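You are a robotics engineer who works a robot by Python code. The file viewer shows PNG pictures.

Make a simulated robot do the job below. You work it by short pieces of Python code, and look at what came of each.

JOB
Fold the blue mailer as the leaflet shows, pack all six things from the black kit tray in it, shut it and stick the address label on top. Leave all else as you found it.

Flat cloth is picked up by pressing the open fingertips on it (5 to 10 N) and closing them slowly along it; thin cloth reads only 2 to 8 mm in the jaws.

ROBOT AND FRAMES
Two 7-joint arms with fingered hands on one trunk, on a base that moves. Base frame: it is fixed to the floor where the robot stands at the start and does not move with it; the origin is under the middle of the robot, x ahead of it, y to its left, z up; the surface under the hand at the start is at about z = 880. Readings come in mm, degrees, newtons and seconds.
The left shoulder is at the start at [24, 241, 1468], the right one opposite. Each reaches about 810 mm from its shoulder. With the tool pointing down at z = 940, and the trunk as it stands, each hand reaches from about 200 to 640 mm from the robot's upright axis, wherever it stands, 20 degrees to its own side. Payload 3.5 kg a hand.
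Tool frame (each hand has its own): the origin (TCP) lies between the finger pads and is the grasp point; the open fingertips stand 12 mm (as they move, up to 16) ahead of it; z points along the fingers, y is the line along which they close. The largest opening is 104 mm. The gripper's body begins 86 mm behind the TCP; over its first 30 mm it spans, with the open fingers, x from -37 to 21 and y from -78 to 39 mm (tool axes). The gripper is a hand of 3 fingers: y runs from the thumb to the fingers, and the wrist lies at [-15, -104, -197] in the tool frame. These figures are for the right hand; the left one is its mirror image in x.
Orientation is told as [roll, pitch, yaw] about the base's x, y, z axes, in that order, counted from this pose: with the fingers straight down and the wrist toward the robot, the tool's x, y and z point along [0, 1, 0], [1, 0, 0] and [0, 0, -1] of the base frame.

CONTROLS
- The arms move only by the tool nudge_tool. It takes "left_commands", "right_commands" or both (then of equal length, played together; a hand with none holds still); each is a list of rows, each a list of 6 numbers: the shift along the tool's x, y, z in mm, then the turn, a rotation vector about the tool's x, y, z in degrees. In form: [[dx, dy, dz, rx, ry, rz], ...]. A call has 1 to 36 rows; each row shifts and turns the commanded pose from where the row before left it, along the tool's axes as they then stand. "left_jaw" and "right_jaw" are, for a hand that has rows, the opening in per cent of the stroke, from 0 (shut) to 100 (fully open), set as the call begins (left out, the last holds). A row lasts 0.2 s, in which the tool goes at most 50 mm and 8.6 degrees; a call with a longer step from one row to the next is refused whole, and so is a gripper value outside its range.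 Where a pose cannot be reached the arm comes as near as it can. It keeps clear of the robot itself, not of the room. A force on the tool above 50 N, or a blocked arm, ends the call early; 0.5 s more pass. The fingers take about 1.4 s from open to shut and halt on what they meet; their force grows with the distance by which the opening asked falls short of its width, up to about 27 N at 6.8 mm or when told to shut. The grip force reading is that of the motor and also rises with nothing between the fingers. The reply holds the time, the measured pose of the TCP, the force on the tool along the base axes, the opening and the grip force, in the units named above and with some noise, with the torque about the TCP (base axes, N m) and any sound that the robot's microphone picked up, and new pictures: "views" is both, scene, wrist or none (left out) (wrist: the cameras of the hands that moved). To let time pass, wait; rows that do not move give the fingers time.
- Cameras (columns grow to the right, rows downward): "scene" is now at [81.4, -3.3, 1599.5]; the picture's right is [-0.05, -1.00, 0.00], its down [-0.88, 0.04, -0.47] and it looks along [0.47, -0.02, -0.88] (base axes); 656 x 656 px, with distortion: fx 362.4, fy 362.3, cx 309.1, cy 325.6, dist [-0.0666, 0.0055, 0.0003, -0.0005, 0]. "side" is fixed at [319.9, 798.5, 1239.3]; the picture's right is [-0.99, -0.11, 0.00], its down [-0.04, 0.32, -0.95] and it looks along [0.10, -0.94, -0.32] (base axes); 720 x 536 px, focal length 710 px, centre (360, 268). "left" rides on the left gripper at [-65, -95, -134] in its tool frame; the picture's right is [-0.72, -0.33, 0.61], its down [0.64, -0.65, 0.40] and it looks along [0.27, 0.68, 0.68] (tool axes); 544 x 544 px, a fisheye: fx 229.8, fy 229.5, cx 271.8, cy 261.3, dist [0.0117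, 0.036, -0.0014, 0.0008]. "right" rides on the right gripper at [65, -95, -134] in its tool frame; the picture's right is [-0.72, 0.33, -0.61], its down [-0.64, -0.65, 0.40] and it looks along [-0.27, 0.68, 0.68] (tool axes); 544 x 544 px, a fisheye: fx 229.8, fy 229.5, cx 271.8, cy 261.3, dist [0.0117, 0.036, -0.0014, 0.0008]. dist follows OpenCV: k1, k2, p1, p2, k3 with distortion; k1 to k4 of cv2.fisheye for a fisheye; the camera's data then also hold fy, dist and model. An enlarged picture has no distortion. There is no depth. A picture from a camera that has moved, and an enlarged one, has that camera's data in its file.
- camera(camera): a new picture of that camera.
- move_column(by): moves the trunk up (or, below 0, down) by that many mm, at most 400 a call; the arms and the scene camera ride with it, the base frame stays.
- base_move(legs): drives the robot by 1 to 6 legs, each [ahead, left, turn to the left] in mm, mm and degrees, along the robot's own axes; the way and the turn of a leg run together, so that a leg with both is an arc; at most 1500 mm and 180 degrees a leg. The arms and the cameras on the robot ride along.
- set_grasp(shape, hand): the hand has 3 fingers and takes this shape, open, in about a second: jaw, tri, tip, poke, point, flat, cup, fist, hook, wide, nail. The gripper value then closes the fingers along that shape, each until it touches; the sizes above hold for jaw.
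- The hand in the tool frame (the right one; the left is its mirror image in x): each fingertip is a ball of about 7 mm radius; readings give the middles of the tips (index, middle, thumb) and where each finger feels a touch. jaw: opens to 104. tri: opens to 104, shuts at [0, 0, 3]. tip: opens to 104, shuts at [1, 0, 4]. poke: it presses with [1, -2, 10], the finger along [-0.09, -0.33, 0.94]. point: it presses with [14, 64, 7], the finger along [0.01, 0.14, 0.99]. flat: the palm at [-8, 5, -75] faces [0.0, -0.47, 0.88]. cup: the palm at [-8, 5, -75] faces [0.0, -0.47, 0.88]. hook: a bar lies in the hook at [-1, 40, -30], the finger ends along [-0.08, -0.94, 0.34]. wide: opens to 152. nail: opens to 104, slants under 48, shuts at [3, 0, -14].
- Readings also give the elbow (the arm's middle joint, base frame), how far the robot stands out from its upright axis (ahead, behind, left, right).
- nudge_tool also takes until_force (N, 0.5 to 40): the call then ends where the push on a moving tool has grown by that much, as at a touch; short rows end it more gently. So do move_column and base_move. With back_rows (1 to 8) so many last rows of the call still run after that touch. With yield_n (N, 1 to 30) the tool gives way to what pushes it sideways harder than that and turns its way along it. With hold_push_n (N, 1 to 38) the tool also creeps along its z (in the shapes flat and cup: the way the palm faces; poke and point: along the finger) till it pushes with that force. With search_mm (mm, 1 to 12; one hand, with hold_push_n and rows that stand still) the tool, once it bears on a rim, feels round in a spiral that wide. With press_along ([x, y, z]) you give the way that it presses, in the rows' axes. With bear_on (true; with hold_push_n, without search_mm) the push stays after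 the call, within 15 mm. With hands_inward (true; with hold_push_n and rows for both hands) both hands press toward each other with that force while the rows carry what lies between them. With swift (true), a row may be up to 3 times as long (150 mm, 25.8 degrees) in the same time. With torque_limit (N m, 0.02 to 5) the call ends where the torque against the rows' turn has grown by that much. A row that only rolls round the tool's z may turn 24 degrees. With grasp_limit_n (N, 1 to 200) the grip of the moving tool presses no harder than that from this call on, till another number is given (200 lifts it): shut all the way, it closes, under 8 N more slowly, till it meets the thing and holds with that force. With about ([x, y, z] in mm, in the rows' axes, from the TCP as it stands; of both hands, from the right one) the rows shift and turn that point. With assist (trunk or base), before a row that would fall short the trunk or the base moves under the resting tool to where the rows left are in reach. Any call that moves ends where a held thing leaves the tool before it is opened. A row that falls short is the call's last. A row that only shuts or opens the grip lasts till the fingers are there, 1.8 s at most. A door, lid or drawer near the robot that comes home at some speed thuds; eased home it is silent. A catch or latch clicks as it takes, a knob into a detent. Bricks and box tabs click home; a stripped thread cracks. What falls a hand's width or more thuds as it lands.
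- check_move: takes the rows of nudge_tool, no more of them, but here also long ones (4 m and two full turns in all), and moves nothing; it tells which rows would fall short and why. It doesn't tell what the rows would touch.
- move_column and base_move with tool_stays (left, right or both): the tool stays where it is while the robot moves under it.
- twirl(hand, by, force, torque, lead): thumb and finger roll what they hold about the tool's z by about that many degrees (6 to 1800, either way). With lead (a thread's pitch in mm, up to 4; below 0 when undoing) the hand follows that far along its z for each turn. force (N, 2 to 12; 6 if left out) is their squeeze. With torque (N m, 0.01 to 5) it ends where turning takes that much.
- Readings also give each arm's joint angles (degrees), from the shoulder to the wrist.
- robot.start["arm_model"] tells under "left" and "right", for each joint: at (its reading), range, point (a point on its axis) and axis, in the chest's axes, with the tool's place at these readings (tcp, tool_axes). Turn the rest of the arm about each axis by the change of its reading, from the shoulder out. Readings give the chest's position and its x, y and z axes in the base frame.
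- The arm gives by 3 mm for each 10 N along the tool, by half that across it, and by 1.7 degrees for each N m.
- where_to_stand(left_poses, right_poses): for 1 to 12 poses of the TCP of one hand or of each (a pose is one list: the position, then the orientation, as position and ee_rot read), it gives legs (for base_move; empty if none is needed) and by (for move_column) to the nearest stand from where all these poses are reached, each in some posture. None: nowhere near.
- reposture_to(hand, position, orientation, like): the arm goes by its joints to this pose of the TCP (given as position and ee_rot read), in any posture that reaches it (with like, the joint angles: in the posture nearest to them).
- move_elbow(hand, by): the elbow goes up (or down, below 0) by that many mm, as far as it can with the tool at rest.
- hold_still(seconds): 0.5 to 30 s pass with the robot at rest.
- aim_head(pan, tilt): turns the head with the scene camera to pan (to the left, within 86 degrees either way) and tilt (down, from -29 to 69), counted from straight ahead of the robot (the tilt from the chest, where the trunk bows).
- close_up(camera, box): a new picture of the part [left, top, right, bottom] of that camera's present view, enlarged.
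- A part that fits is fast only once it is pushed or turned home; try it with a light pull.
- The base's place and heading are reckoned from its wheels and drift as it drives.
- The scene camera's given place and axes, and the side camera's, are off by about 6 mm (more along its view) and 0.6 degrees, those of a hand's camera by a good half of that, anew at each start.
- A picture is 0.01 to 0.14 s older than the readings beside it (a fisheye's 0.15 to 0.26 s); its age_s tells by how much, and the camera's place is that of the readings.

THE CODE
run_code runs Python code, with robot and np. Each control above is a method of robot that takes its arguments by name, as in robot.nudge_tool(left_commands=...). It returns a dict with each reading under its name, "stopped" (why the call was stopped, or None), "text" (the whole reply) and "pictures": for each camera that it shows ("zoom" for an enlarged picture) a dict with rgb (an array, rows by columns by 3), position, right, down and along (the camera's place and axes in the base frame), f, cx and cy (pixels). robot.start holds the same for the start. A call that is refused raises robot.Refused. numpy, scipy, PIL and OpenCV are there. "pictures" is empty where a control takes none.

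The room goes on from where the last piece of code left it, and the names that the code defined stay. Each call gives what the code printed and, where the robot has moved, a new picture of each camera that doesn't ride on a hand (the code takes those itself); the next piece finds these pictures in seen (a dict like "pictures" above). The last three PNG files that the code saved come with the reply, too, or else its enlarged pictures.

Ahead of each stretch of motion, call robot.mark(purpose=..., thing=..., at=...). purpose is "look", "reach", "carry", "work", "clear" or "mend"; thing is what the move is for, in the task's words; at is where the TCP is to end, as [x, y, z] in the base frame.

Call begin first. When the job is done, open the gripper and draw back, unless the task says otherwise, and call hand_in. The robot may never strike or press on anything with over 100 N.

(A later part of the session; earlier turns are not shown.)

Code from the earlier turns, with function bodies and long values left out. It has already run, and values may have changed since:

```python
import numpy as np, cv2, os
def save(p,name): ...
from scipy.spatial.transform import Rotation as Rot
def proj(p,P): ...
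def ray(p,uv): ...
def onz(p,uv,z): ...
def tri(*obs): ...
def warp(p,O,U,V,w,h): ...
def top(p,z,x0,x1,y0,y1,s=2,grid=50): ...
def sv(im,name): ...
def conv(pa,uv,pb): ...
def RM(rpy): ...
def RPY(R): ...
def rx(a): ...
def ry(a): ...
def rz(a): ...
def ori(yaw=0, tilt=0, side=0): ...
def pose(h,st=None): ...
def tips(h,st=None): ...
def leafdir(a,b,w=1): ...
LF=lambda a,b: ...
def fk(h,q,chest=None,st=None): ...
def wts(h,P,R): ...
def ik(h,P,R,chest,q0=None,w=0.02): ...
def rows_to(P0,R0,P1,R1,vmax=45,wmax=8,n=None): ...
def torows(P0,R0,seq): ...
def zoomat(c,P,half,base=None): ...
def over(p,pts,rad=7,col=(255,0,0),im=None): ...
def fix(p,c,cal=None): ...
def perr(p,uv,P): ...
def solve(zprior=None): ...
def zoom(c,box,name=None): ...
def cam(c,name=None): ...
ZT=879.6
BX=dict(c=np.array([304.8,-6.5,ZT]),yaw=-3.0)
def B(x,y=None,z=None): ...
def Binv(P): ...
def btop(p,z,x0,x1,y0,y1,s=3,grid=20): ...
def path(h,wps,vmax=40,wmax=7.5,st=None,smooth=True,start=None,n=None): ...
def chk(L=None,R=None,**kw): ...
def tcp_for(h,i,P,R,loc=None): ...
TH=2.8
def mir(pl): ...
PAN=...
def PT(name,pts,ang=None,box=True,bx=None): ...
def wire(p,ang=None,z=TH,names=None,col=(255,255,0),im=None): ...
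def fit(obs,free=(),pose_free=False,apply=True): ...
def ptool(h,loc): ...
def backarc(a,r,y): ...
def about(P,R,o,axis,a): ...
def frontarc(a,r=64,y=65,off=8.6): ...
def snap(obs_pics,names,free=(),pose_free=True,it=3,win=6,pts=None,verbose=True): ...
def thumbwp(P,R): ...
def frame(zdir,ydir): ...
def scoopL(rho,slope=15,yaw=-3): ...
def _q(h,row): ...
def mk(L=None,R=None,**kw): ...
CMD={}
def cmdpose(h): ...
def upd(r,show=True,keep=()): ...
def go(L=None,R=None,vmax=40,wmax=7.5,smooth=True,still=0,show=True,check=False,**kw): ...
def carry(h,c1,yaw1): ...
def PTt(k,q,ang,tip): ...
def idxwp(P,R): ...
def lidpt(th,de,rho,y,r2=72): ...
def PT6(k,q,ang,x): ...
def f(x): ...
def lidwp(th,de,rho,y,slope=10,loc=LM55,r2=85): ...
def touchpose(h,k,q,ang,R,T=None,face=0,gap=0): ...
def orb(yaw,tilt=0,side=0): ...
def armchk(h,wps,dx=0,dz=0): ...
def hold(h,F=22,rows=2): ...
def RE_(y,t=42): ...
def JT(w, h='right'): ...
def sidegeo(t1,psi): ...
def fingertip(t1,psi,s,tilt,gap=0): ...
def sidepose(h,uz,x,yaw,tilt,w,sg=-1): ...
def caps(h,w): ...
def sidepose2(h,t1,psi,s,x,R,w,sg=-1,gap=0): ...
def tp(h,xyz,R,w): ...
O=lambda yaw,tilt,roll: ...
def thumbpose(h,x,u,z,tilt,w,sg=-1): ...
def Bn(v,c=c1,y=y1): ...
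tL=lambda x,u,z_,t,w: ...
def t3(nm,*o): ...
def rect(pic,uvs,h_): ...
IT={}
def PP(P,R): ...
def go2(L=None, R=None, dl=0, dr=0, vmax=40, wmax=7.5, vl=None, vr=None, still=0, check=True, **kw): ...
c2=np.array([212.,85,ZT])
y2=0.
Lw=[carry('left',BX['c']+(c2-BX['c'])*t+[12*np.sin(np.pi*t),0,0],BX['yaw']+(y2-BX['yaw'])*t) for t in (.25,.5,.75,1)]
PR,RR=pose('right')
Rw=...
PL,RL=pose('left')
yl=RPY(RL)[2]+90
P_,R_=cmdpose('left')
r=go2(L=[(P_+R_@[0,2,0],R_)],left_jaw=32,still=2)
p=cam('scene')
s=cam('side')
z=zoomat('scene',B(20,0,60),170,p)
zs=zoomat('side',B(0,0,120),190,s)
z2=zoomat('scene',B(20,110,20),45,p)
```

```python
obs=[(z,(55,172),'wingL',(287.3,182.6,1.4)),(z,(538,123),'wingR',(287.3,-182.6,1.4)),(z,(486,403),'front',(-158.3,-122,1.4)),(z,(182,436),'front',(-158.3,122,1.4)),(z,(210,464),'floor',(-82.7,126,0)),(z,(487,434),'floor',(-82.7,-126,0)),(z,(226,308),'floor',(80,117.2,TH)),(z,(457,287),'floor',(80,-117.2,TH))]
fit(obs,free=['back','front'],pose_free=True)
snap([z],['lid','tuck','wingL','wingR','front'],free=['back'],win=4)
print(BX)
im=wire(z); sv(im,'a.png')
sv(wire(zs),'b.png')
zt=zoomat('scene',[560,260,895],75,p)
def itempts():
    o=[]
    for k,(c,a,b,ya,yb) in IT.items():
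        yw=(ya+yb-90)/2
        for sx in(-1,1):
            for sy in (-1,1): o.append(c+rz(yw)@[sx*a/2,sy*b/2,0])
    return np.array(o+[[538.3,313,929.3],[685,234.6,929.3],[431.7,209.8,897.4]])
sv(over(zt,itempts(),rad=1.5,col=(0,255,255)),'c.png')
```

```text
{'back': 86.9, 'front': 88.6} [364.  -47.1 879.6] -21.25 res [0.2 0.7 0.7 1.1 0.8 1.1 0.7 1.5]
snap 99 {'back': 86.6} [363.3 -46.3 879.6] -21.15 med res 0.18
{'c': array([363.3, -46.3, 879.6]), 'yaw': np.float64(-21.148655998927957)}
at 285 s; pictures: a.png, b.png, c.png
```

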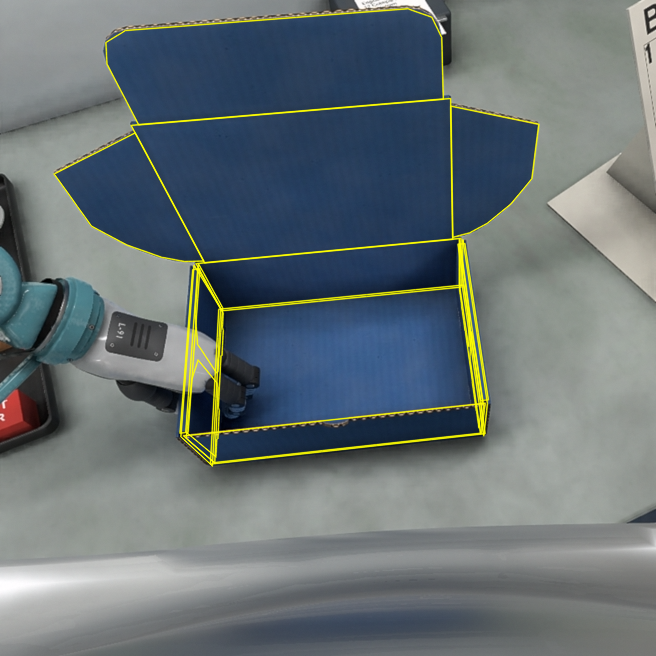

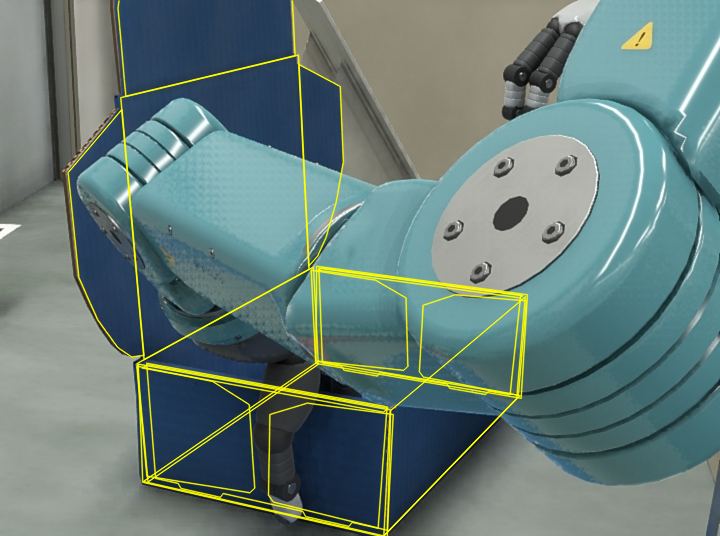

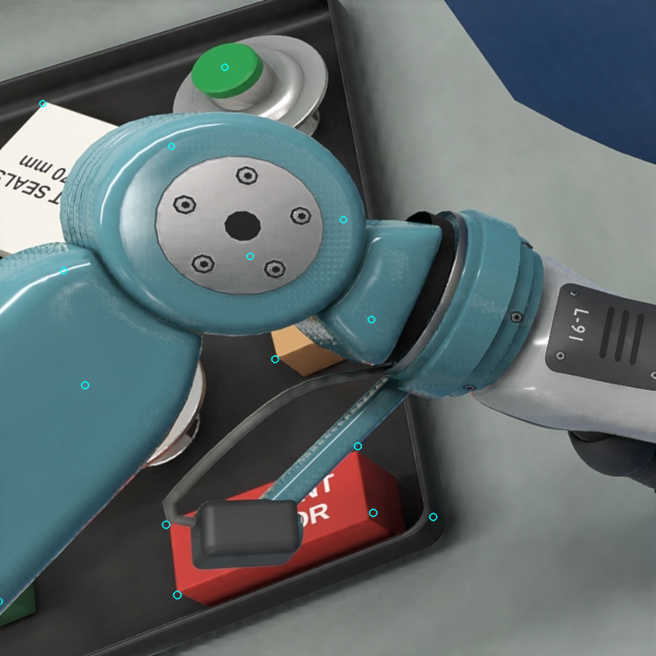

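```python
def hand_spheres(h,w):
    sx=1 if h=='right' else -1; T=JT(w,h); S=[]
    pip=np.interp(w,[0,15,44,60,100],[30,35,44,47,65])
    for i in range(2):
        pts=np.array([[*T[i],7],[T[i,0],(T[i,1]*.45+pip*.55),-13,8],[T[i,0],pip,-38,8.5],[T[i,0],26,-85,11]])
        for a,b in zip(pts[:-1],pts[1:]): S+=list(np.linspace(a,b,5))
    ty=T[2,1]; pts=np.array([[*T[2],7],[0,ty-6,-16,8.5],[0,ty*.55-19,-40,12],[0,ty*.25-27,-62,16],[-3*sx,-42,-92,22]])
    for a,b in zip(pts[:-1],pts[1:]): S+=list(np.linspace(a,b,4))
    S+=[[-3*sx,12,-92,24],[-6*sx,-15,-105,28],[-8*sx,-45,-122,32],[-10*sx,-66,-145,38],[-15*sx,-104,-197,52],[65*sx,-95,-134,20],[40*sx,-85,-140,10]]
    return np.array(S,float)
def paneldist(k,P,ang=None):
    pl=np.array(PAN[k][3],float); O_,X,Y,Z=PT(k,[[0,0,1.4],[1,0,1.4],[0,1,1.4],[0,0,2.4]],ang); A=np.c_[X-O_,Y-O_,Z-O_]; Q=(P-O_)@A
    d=np.array([-cv2.pointPolygonTest(pl.astype(np.float32),(float(q[0]),float(q[1])),True) for q in Q])
    return np.hypot(np.maximum(d,0),Q[:,2])-1.4
WALLS=['back','front','lid','tuck','wingL','wingR','outL','inL','outR','inR']
def clear(h,wps,w,names=WALLS,extra=None,ang=None,start=None,v=8,show=True):
    S=hand_spheres(h,w); S=S if extra is None else np.r_[S,extra]; best={}
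    for n,(P,R) in enumerate(path(h,wps,start=start or cmdpose(h),vmax=v,wmax=3)):
        W=P+S[:,:3]@R.T
        for k in names:
            d=paneldist(k,W,ang)-S[:,3]; i=d.argmin()
            if k not in best or d[i]<best[k][0]: best[k]=(round(float(d[i]),1),Binv(P).round().tolist(),S[i,:3].round().tolist())
    if show: print({k:v for k,v in best.items() if v[0]<15})
    return best
PK={'red':(np.array([452.4,263.3,908.]),ori(-91.5),85),'white':(np.array([688.8,334.2,896.6]),ori(42.8),90),'green':(np.array([517.7,395.9,898.]),ori(-1.5),97),
    'brown':(np.array([565.7,232.5,899.5]),ori(.5),90),'yellow':(np.array([538.3,313,928.]),ori(-15),68),'greenT':(np.array([685,234.6,928.]),ori(-10),44)}
for k in ('yellow','greenT'): P,R,w=PK[k]; PK[k]=(P-R@[2,0,0],R,w)
TF=883.3; FL=TH+.3
PLC={'red':(B(-34,25,908-TF+FL),orb(-90),83),'white':(B(1,-64,896.6-TF+FL),orb(0),86),'green':(B(-2,-67,898-TF+FL+12.2),orb(0),92),'brown':(B(0,-67,899.5-TF+FL+30.4),orb(0),68),
     'yellow':(B(26,-6,928-TF+FL),orb(0),42),'greenT':(B(23,65.5,928-TF+FL),orb(0),42)}
def slerp(Ra,Rb,t): return Ra@Rot.from_rotvec(Rot.from_matrix(Ra.T@Rb).as_rotvec()*t).as_matrix()
def route(k,hz=118):
    # from the pick to the place
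    P,R,_=PK[k]; Q,S,_=PLC[k]; q=Binv(Q); a=Binv(P); xt=min(q[0],-8)
    W=[(P+[0,0,22],R),(B(a[0]+(xt-a[0])*.12,a[1]-12,max(a[2]+60,80)),slerp(R,S,.12)),(B(xt+(a[0]-xt)*.1,min(225,a[1]-90),hz+8),slerp(R,S,.75)),(B(xt,max(q[1]+55,90),hz+6),slerp(R,S,.97)),(B((xt+q[0])/2,q[1]+10,hz-8),S),(B(q[0],q[1],q[2]+28),S),(Q,S)]
    return W
order=['red','white','green','brown','yellow','greenT']
for i,k in enumerate(order):
    hz=140 if k in('yellow','greenT') else 120
    W=route(k,hz); print(k); clear('left',W,PLC[k][2],start=PK[k][:2]); armchk('left',[PK[k][:2],W[2],W[-1]])
```

```text
red
{}
   [452. 263. 908.] [-11.  54.   4.  95.  90. -69. -75.] 0.0 elb [ 214.  466. 1160.]
   [ 413.  176. 1008.] [  0.  58.  -3. 115.  90. -79. -59.] 0.0 elb [ 252.  460. 1176.]
   [341. -11. 907.] [ 14.  27. -31. 108.  58. -78. -50.] 0.0 elb [ 247.  318. 1072.]
white
{'back': (14.8, [1.0, -64.0, 16.0], [11.0, 59.0, -38.0]), 'front': (13.9, [1.0, -64.0, 16.0], [0.0, -59.0, -16.0])}
   [689. 334. 897.] [ 32.  34. -10.  57.   2. -68.  64.] 0.0 elb [ 330.  326. 1132.]
   [ 453.  160. 1008.] [  1.  50. -16. 137.  17. -91.  60.] 0.0 elb [ 240.  432. 1136.]
   [ 341. -106.  896.] [ 16.   8. -55. 105. -17. -86.  59.] 0.0 elb [ 209.  218. 1047.]
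green
{'front': (8.1, [-2.0, -67.0, 30.0], [0.0, -62.0, -16.0])}
   [518. 396. 898.] [-12.  22.  38. 100.  31. -64.  -8.] 0.0 elb [ 138.  375. 1068.]
   [ 436.  167. 1008.] [ -7.  10.  12. 140.  10. -95.   7.] 0.0 elb [ 132.  300. 1041.]
   [ 337. -108.  910.] [ -4. -13. -32. 107. -34. -76.  30.] 0.0 elb [  82.  163. 1047.]
brown
{}
   [566. 232. 900.] [  4.  15.  15. 101.   6. -70.  14.] 0.0 elb [ 191.  303. 1049.]
   [ 446.  163. 1008.] [ -6.  16.   9. 138.  12. -94.  13.] 0.0 elb [ 149.  322. 1048.]
   [ 339. -109.  929.] [  0. -10. -36. 109. -31. -82.  33.] 0.0 elb [ 105.  169. 1043.]
yellow
{'back': (7.9, [26.0, -6.0, 48.0], [11.0, 43.0, -38.0]), 'lid': (7.0, [26.0, -6.0, 48.0], [11.0, 43.0, -38.0])}
   [538. 311. 928.] [ -7.  26.  27. 105.  34. -69.  -7.] 0.0 elb [ 167.  379. 1073.]
   [ 441.  165. 1028.] [ -4.  18.  11. 141.  17. -98.  11.] 0.0 elb [ 161.  329. 1051.]
   [385. -61. 927.] [  1.  -4. -28. 113. -22. -81.  27.] 0.0 elb [ 126.  197. 1037.]
greenT
{'back': (10.7, [23.0, 66.0, 48.0], [11.0, 43.0, -38.0]), 'lid': (10.0, [23.0, 66.0, 48.0], [11.0, 43.0, -38.0])}
   [685. 233. 928.] [ 27.  34.  -4.  71.  28. -59.   9.] 0.0 elb [ 313.  335. 1121.]
   [ 456.  159. 1028.] [ -2.  33.   2. 138.  22. -93.  27.] 0.0 elb [ 199.  385. 1083.]
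   [408.   6. 927.] [  2.  13. -27. 121.  -9. -83.  33.] 0.0 elb [ 168.  280. 1041.]
at 285 s; pictures: none, as the robot has not moved
```

```python
P,R,w=PK['red']; P_,R_=cmdpose('left')
W=[(P_+[0,0,50],R_),(P_+[4,20,98],slerp(R_,R,.15)),(np.array([430,205,1000.]),slerp(R_,R,.8)),(P+[0,-4,48],R),(P+[0,0,18],R),(P,R)]
clear('left',W,w)
robot.mark(purpose='reach',thing='coolant sensor box',at=P.tolist())
go2(L=W,vmax=36,left_jaw=w)
l=cam('left'); zl=zoomat('left',P,80,l); sv(over(zl,itempts(),rad=1,col=(0,255,255),im=over(zl,tips('left'))),'a.png')
s=cam('side'); zs=zoomat('side',P,70,s); sv(zs['rgb'],'b.png')
```

```text
{'outL': (14.4, [-31.0, 126.0, 26.0], [3.0, 12.0, -92.0]), 'inL': (13.2, [-31.0, 126.0, 26.0], [3.0, 12.0, -92.0])}
t 287.5 stopped: None
  L [456.3 262.9 909.8] [  0.3  -0.5 -91.6] F [0.  1.1 6.2] w 89.3 g 0.0 elb [ 222.  473. 1174.]
  R [ 199.9 -313.2 1041.3] [ -0.1 -15.1  30.6] F [ 0.   0.2 -0.5] w 61.6 g 0.1 elb [-196. -400. 1142.]
   ['left_touch: [-, [9.3, 52.8, 11.8], -]']
at 287 s; pictures: scene, side, a.png, b.png
```

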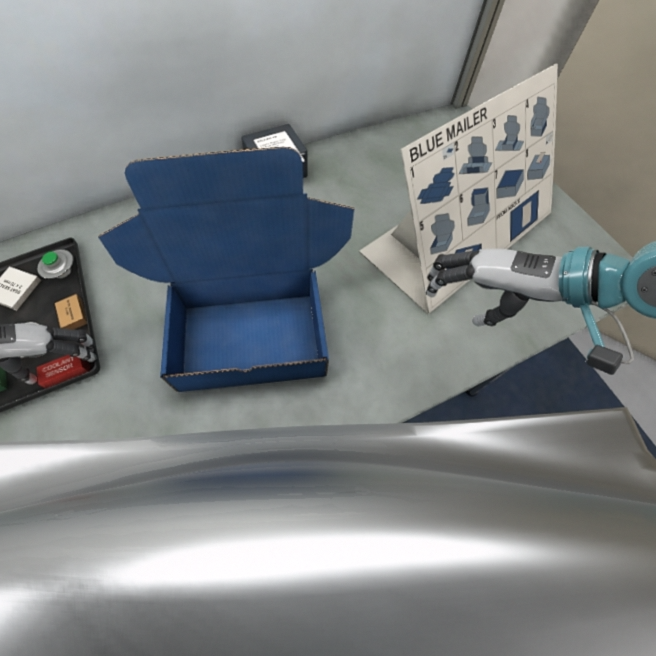

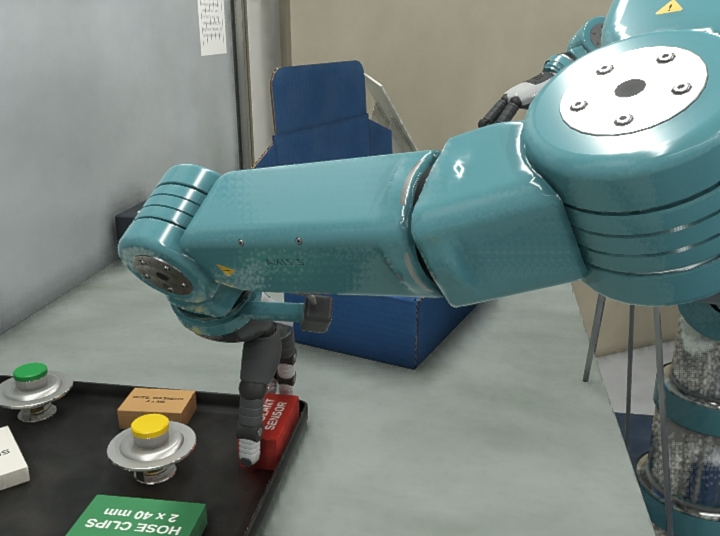

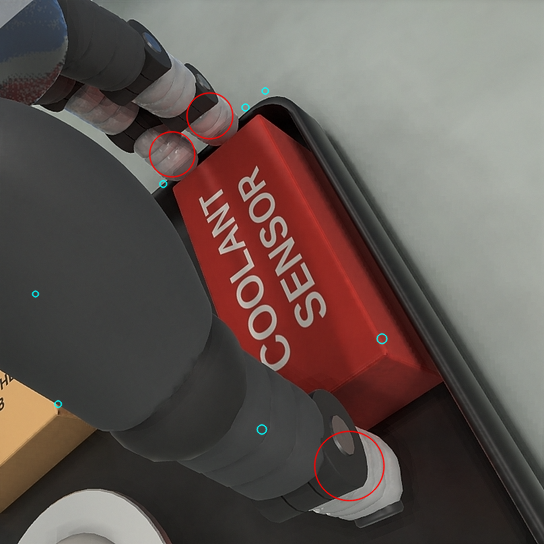

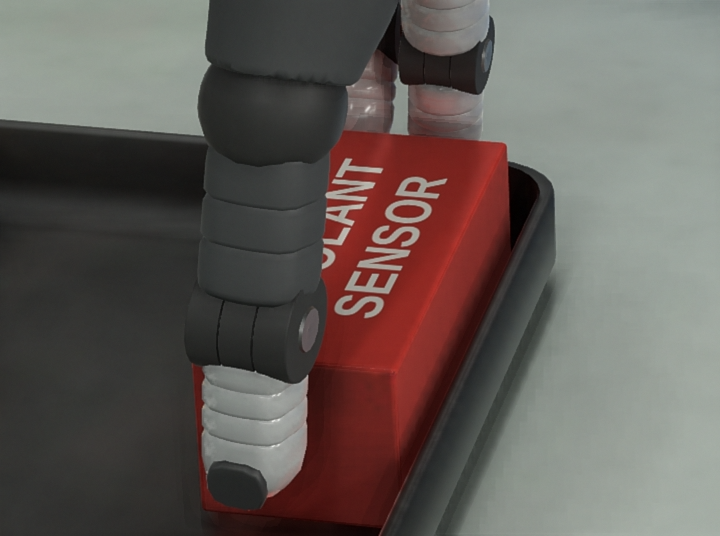

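```python
CMD.pop('left',None); print(cmdpose('left')[0])
Pg=np.array([450.5,263.3,910.5])
robot.mark(purpose='reach',thing='coolant sensor box',at=Pg.tolist())
r=go2(L=[(Pg,PK['red'][1])],left_jaw=0,grasp_limit_n=12,still=3)
print(tips('left'))
l=cam('left'); zl=zoomat('left',P,80,l); sv(zl['rgb'],'a.png')
```

```text
[452.8 263.5 909. ]
t 288.8 stopped: None
  L [453.  264.8 909.3] [  0.1  -0.2 -91.6] F [-0.1 -0.7  0.3] w 71.5 g 11.7 elb [ 220.  476. 1175.]
  R [ 200.6 -314.4 1039.2] [  0.  -15.   30.6] F [-0.3  0.2  0. ] w 61.6 g 0.0 elb [-196. -400. 1142.]
   ['left_touch: [[-6.2, 37.0, 4.2], [10.4, 36.7, 3.5], [-0.3, -37.9, 2.7]]']
[[446.4 222.7 905.6]
 [462.9 221.5 905.8]
 [453.9 308.4 906.1]]
at 289 s; pictures: scene, side, a.png
```

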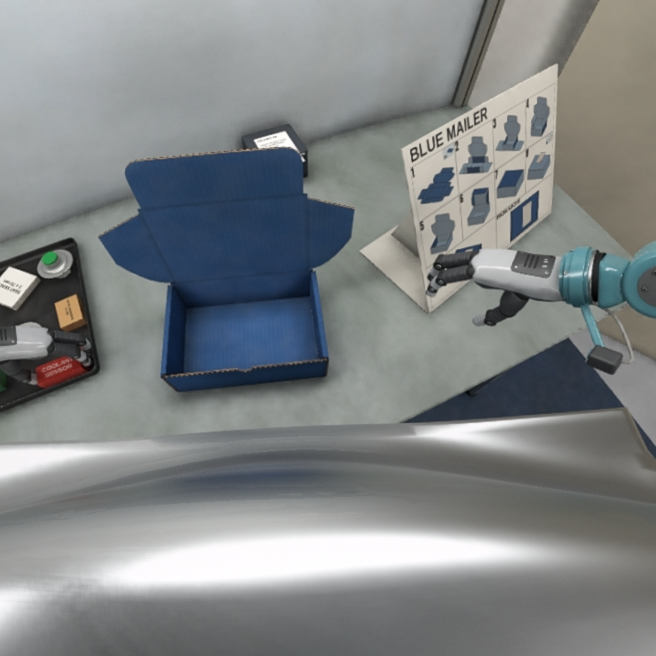

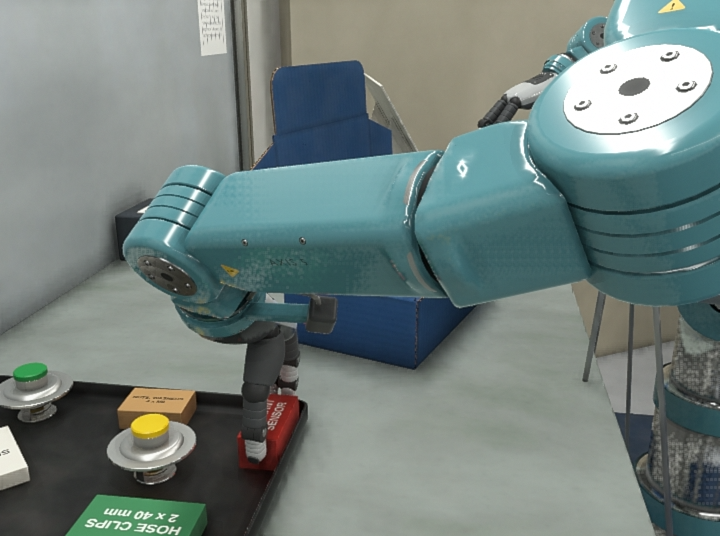

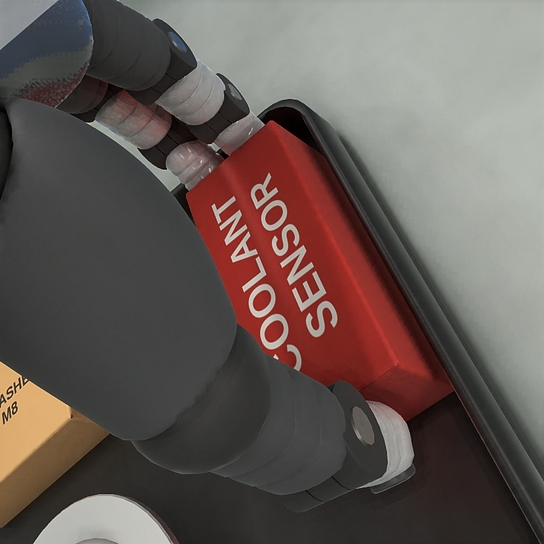

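```python
def place(k,hz=120,dz=0,**kw):
    Pm,Rm=pose('left'); P,R,w=PK[k]; Q,S,wo=PLC[k]
    PLC[k]=(Q+[0,0,Pm[2]-P[2]+dz],S,wo); PK[k]=(np.r_[cmdpose('left')[0][:2],Pm[2]],R,w)
    W=route(k,hz); clear('left',W,wo)
    robot.mark(purpose='carry',thing=NM[k],at=W[-1][0].tolist())
    r=go2(L=W[:-1]+[(W[-1][0]+[0,0,9],S),W[-1]],vmax=36,**kw); print('at',Binv(pose('left')[0]),'aim',Binv(W[-1][0])); return r
NM=dict(red='coolant sensor box',white='seat seals box',green='hose clips box',brown='nuts and washers box',yellow='thermostat with the yellow cap',greenT='thermostat with the green cap')
place('red')
p=cam('scene'); z=zoomat('scene',B(0,0,30),95,p); sv(wire(z,names=['floor','front','outL','outR']),'a.png')
l=cam('left'); sv(l['rgb'],'b.png')
```

```text
{}
t 292.1 stopped: None
  L [340.  -12.  907.2] [   0.1    0.  -110.9] F [-0.3 -0.5  4.1] w 70.7 g 11.7 elb [ 274.  335. 1090.]
  R [ 200.2 -314.3 1039.4] [ -0.1 -15.   30.6] F [ 0.2 -0.1  0.7] w 61.6 g 0.0 elb [-196. -400. 1142.]
   ['left_touch: [[-6.4, 36.6, 3.4], [11.2, 36.6, 4.1], [-0.9, -38.0, 2.3]]']
at [-34.1  23.6  27.6] aim [-34.   25.   29.1]
at 292 s; pictures: scene, side, a.png, b.png
```

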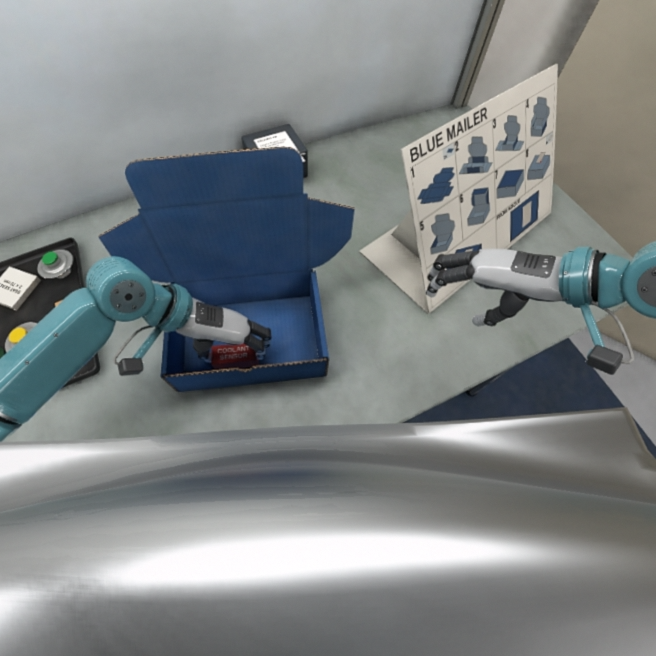

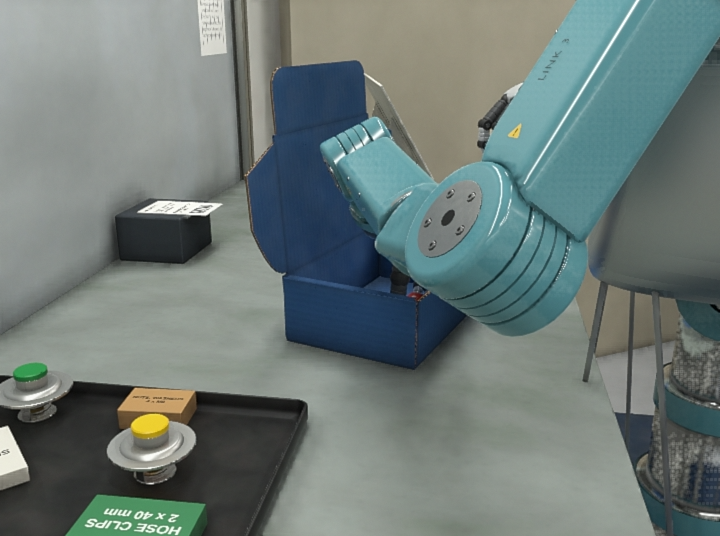

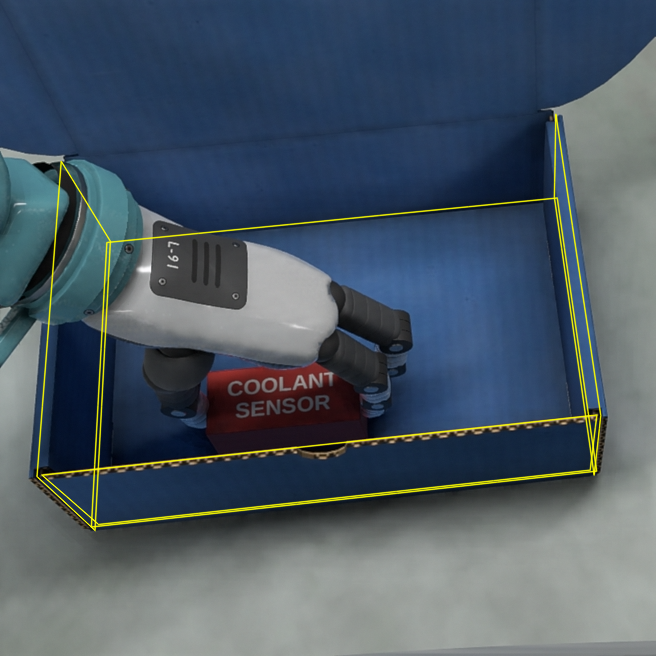

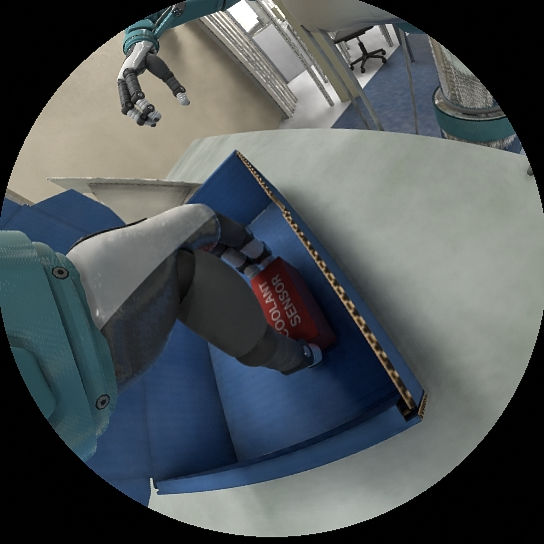

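```python
zt=zoomat('scene',[660,290,895],50,p); sv(over(zt,itempts(),rad=1,col=(255,0,255)),'a.png')
s=cam('side'); zs=zoom('side',[0,330,240,509]); sv(over(zs,itempts(),rad=1,col=(255,0,255)),'b.png')
```

```text
at 292 s; pictures: a.png, b.png
```

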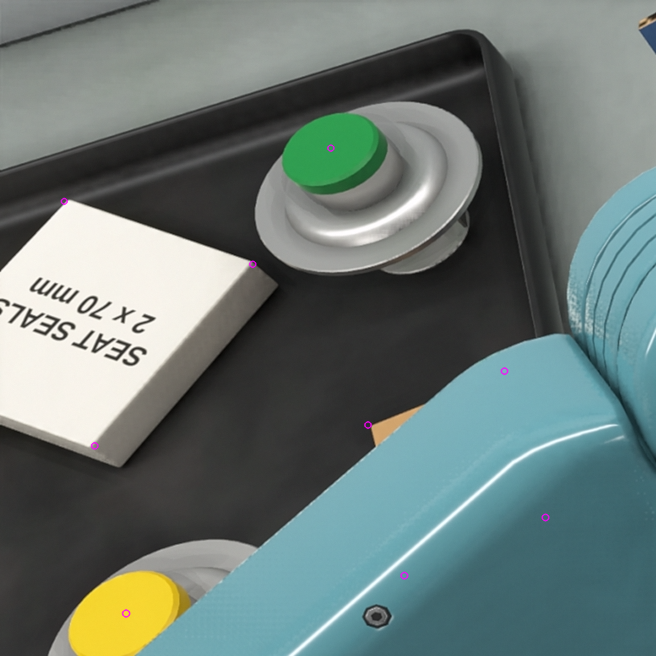

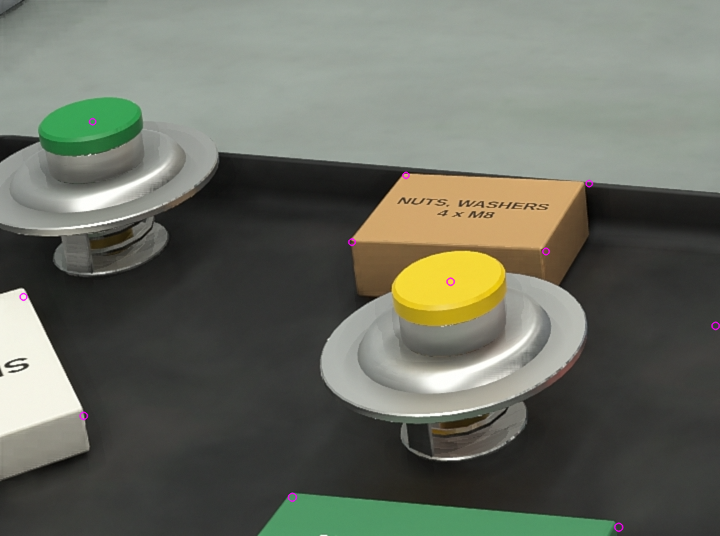

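```python
def fetch(k,wo,off=(0,0,0),hz=120,delay=2):
    P,R,w=PK[k]; P=P+off; Q,S=cmdpose('left'); q=Binv(Q); a=Binv(P); xt=min(q[0],-14)
    W=[(B(q[0],q[1],q[2]+35),S),(B((xt+q[0])/2,q[1]+8,max(hz-12,q[2]+55)),S),(B(xt,max(q[1]+55,110),hz+6),slerp(S,R,.12)),(B(xt+(a[0]-xt)*.15,min(235,a[1]-90),hz+4),slerp(S,R,.45)),(B(a[0]+(xt-a[0])*.12,a[1]-16,max(a[2]+58,86)),slerp(S,R,.95)),(P+[0,0,28],R),(P+[0,0,9],R),(P,R)]
    clear('left',W,wo)
    robot.mark(purpose='reach',thing=NM[k],at=P.tolist())
    r=go2(L=W,dl=delay,vmax=38,wmax=8.4,left_jaw=wo); print('off',pose('left')[0]-PK[k][0])
    l=cam('left'); zl=zoomat('left',P,80,l); sv(zl['rgb'],'a.png'); return r
fetch('white',90,off=(-1.5,-1,2.5))
print(tips('left'))
p=cam('scene'); z=zoomat('scene',B(0,0,30),95,p); sv(wire(z,names=['floor','front','outL','outR']),'b.png')
```

```text
{}
t 299.6 stopped: None
  L [684.3 331.8 899.7] [ 0.2  0.1 42.8] F [-0.2 -0.4  0.1] w 94.1 g 0.0 elb [ 326.  319. 1124.]
  R [ 200.5 -314.4 1039.3] [  0.  -15.   30.6] F [-0.9  0.   0.7] w 61.6 g 0.2 elb [-196. -400. 1142.]
   []
off [-4.5 -2.4  3.1]
[[728.4 364.4 895.1]
 [716.1 377.2 895.9]
 [643.6 294.4 895.9]]
at 300 s; pictures: scene, side, a.png, b.png
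```

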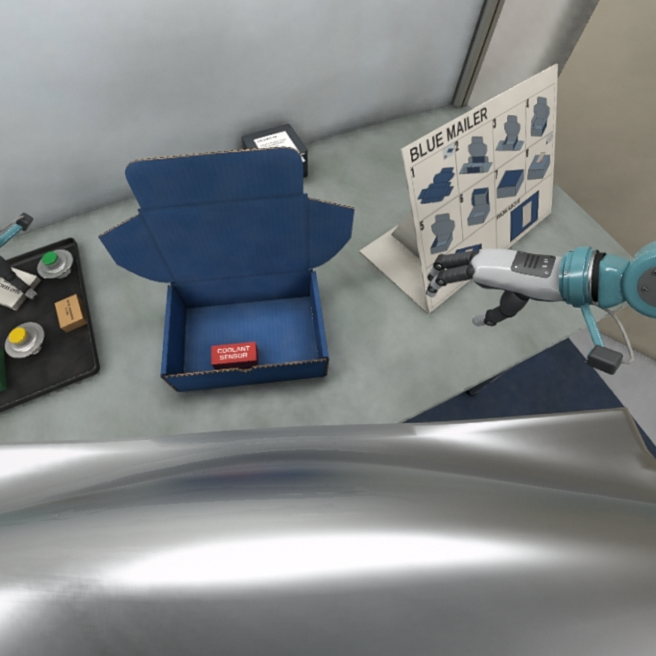

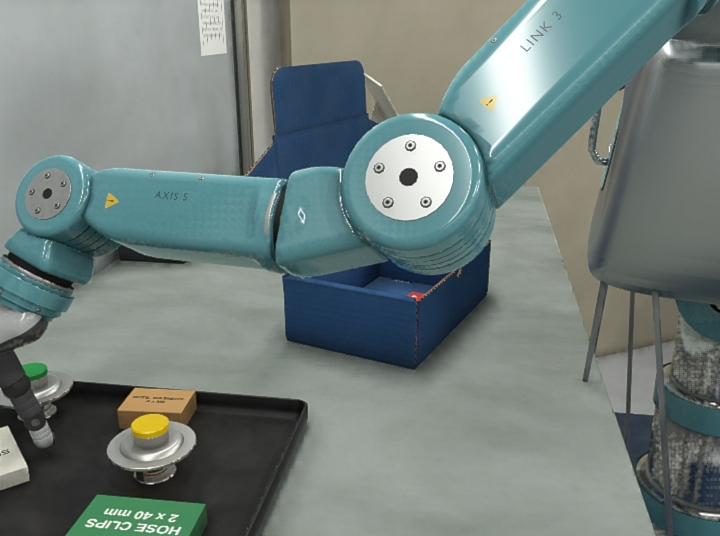

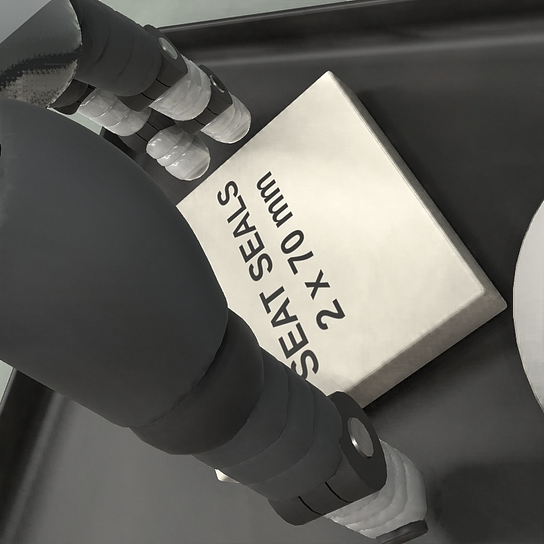

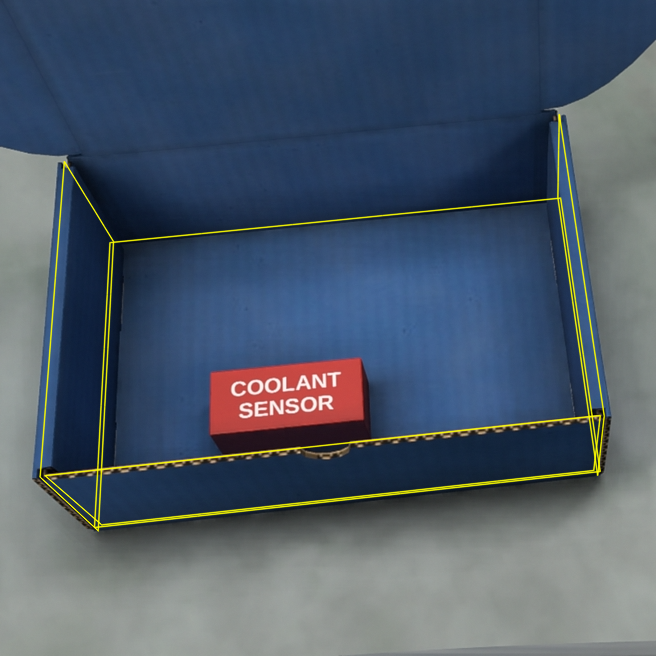

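```python
def grip(k,lim=12,dz=0,uf=None):
    Pm=pose('left')[0]; Pc,Rc=cmdpose('left'); d=PK[k][0]+[0,0,dz]-Pm
    if np.linalg.norm(d)>2.2 or d[2]<-1.2:
        go2(L=[(Pc+d,PK[k][1])],vmax=10,**({'until_force':uf} if uf else {}))
    r=upd(robot.nudge_tool(left_commands=[[0.]*6],left_jaw=0,grasp_limit_n=lim),keep=('left','right')); print(r.get('left_touch')); return r
r=grip('white',dz=-.3,uf=3)
print(tips('left'))
l=cam('left'); zl=zoomat('left',PK['white'][0],80,l); sv(zl['rgb'],'a.png')
```

```text
t 300.5 stopped: None
  L [690.2 334.7 896.8] [-0.1 -0.1 42.7] F [-0.1 -0.5  0.1] w 94.1 g 0.0 elb [ 328.  319. 1123.]
  R [ 200.5 -314.5 1039.2] [  0.  -15.   30.6] F [-0.4  0.5 -0.4] w 61.6 g 0.1 elb [-196. -400. 1142.]
   []
t 302.2 stopped: None
  L [690.2 334.9 896.7] [-0.1 -0.1 42.7] F [ 0.1 -0.5  0.5] w 71.8 g 11.7 elb [ 328.  319. 1123.]
  R [ 200.6 -314.4 1039.2] [  0.  -15.   30.6] F [ 0.1  0.  -0.5] w 61.6 g 0.1 elb [-196. -400. 1142.]
[[-6.1, 36.9, 4.3], [11.0, 37.5, 4.5], [-0.1, -37.8, 3.1]]
[[724.9 359.1 893.3]
 [714.7 371.8 892.8]
 [658.7 305.5 894. ]]
at 302 s; pictures: scene, side, a.png
```

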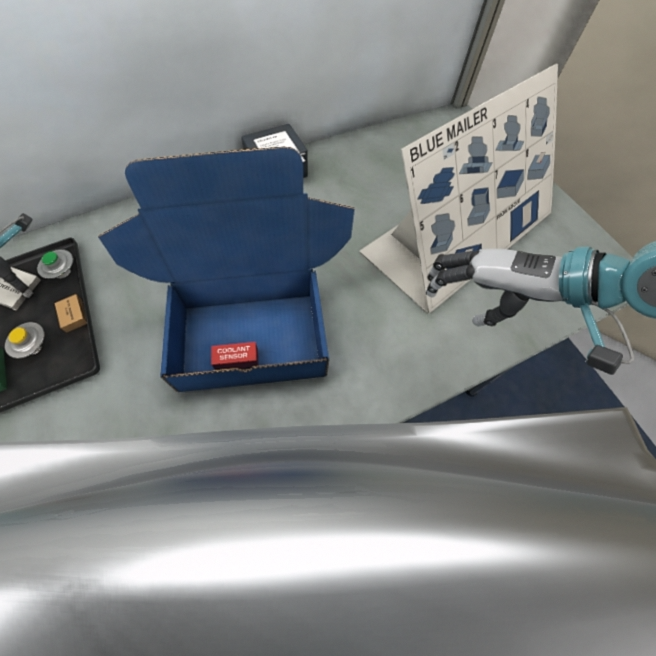

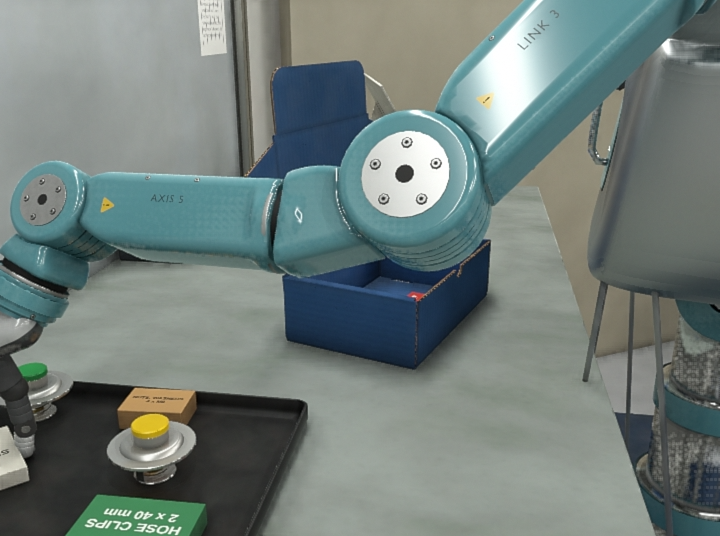

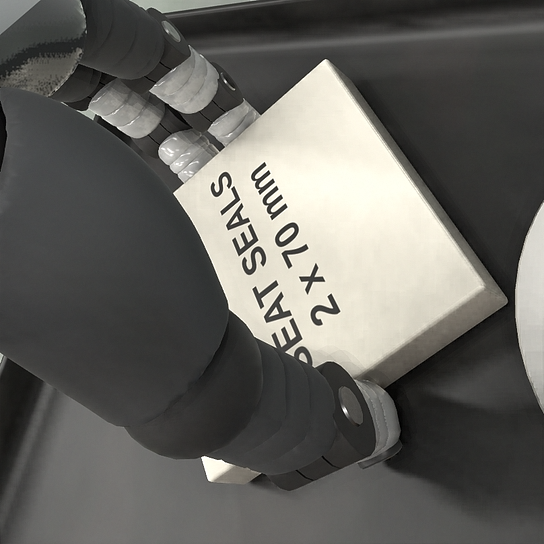

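```python
place('white',dz=0.3)
p=cam('scene'); z=zoomat('scene',B(0,0,30),95,p); sv(wire(z,names=['floor','front','outL','outR']),'b.png')
l=cam('left'); sv(l['rgb'],'a.png')
```

```text
{'back': (14.8, [1.0, -64.0, 17.0], [11.0, 59.0, -38.0]), 'front': (13.9, [1.0, -64.0, 17.0], [0.0, -59.0, -16.0]), 'wingL': (14.8, [0.0, 182.0, 128.0], [-6.0, 59.0, -38.0])}
t 307.5 stopped: None
  L [ 341.5 -105.6  895.7] [ -0.1   0.  -21.2] F [-0.3  0.7  0.8] w 73.4 g 12.0 elb [ 200.  215. 1041.]
  R [ 200.5 -314.4 1039.3] [  0.  -15.   30.6] F [-0.1  0.  -0.4] w 61.6 g 0.0 elb [-196. -401. 1143.]
   ['left_touch: [[-7.0, 36.7, 5.6], [10.9, 37.5, 4.3], [-0.3, -38.1, 3.3]]']
at [  1.1 -63.1  16.1] aim [  1.  -64.   16.8]
at 307 s; pictures: scene, side, b.png, a.png
```

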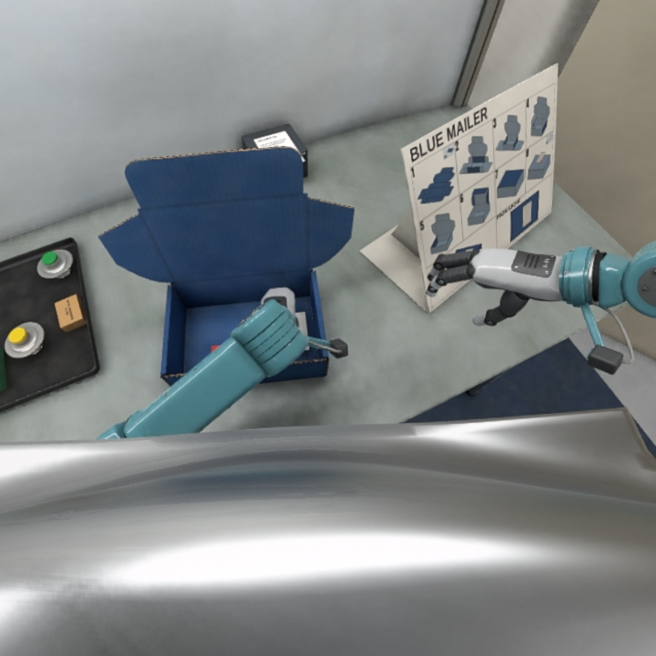

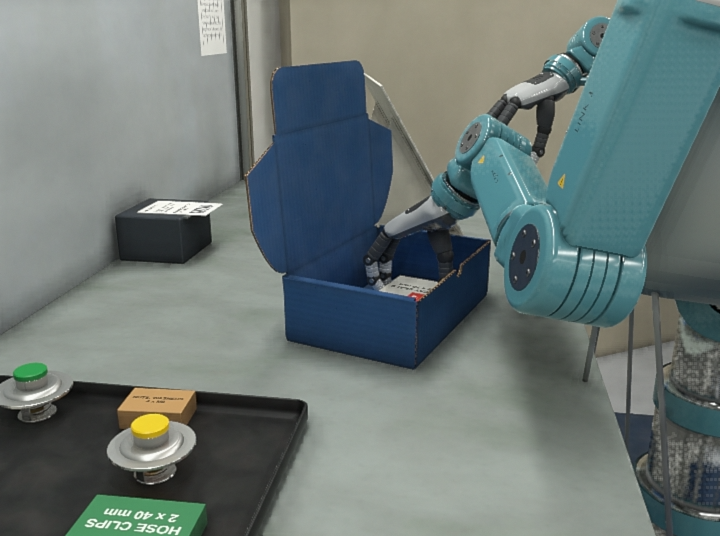

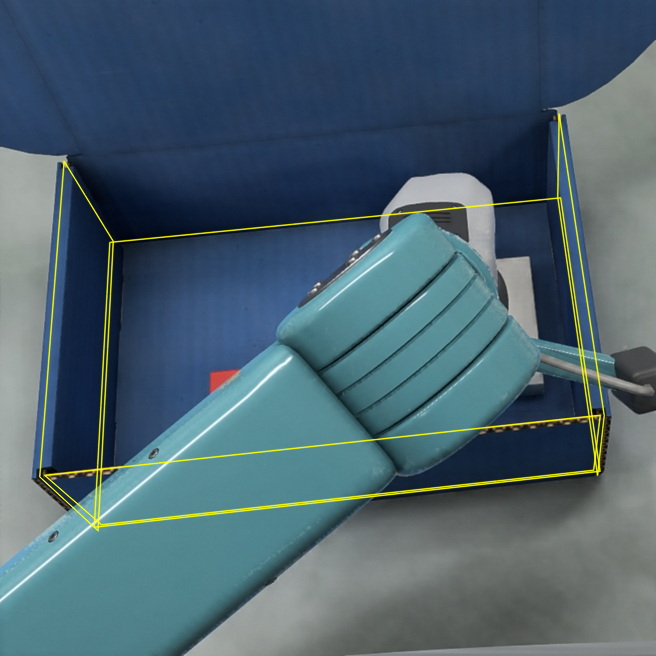

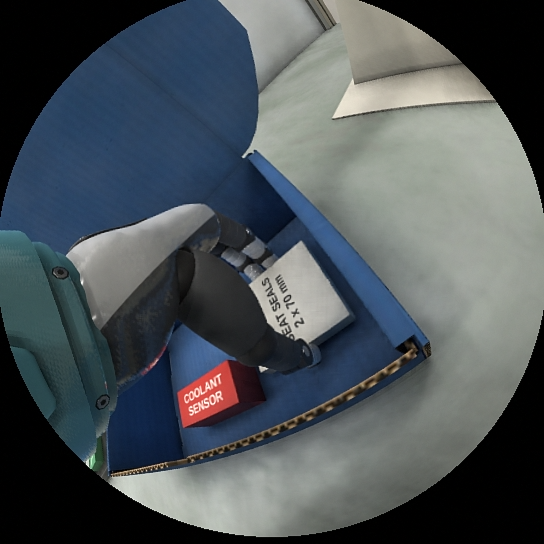

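```python
fetch('green',96,off=(0,0,0.5))
print(tips('left'))
p=cam('scene'); z=zoomat('scene',B(0,0,30),95,p); sv(wire(z,names=['floor','front','outL','outR']),'b.png')
```

```text
{'back': (10.7, [1.0, -64.0, 24.0], [11.0, 63.0, -38.0]), 'front': (8.9, [1.0, -64.0, 24.0], [0.0, -64.0, -16.0]), 'lid': (11.9, [1.0, -64.0, 44.0], [11.0, 63.0, -38.0])}
t 313.6 stopped: None
  L [515.7 396.6 898. ] [ 0.   0.3 -1.5] F [0.2 0.5 0.3] w 99.9 g 0.0 elb [ 146.  480. 1154.]
  R [ 200.6 -314.5 1039.3] [  0.  -15.   30.6] F [0.6 0.1 0.3] w 61.6 g 0.0 elb [-197. -401. 1146.]
   []
off [-2.   0.7  0. ]
[[572.8 389.4 893.9]
 [572.5 406.  893.9]
 [457.9 398.5 896.5]]
at 314 s; pictures: scene, side, a.png, b.png
```

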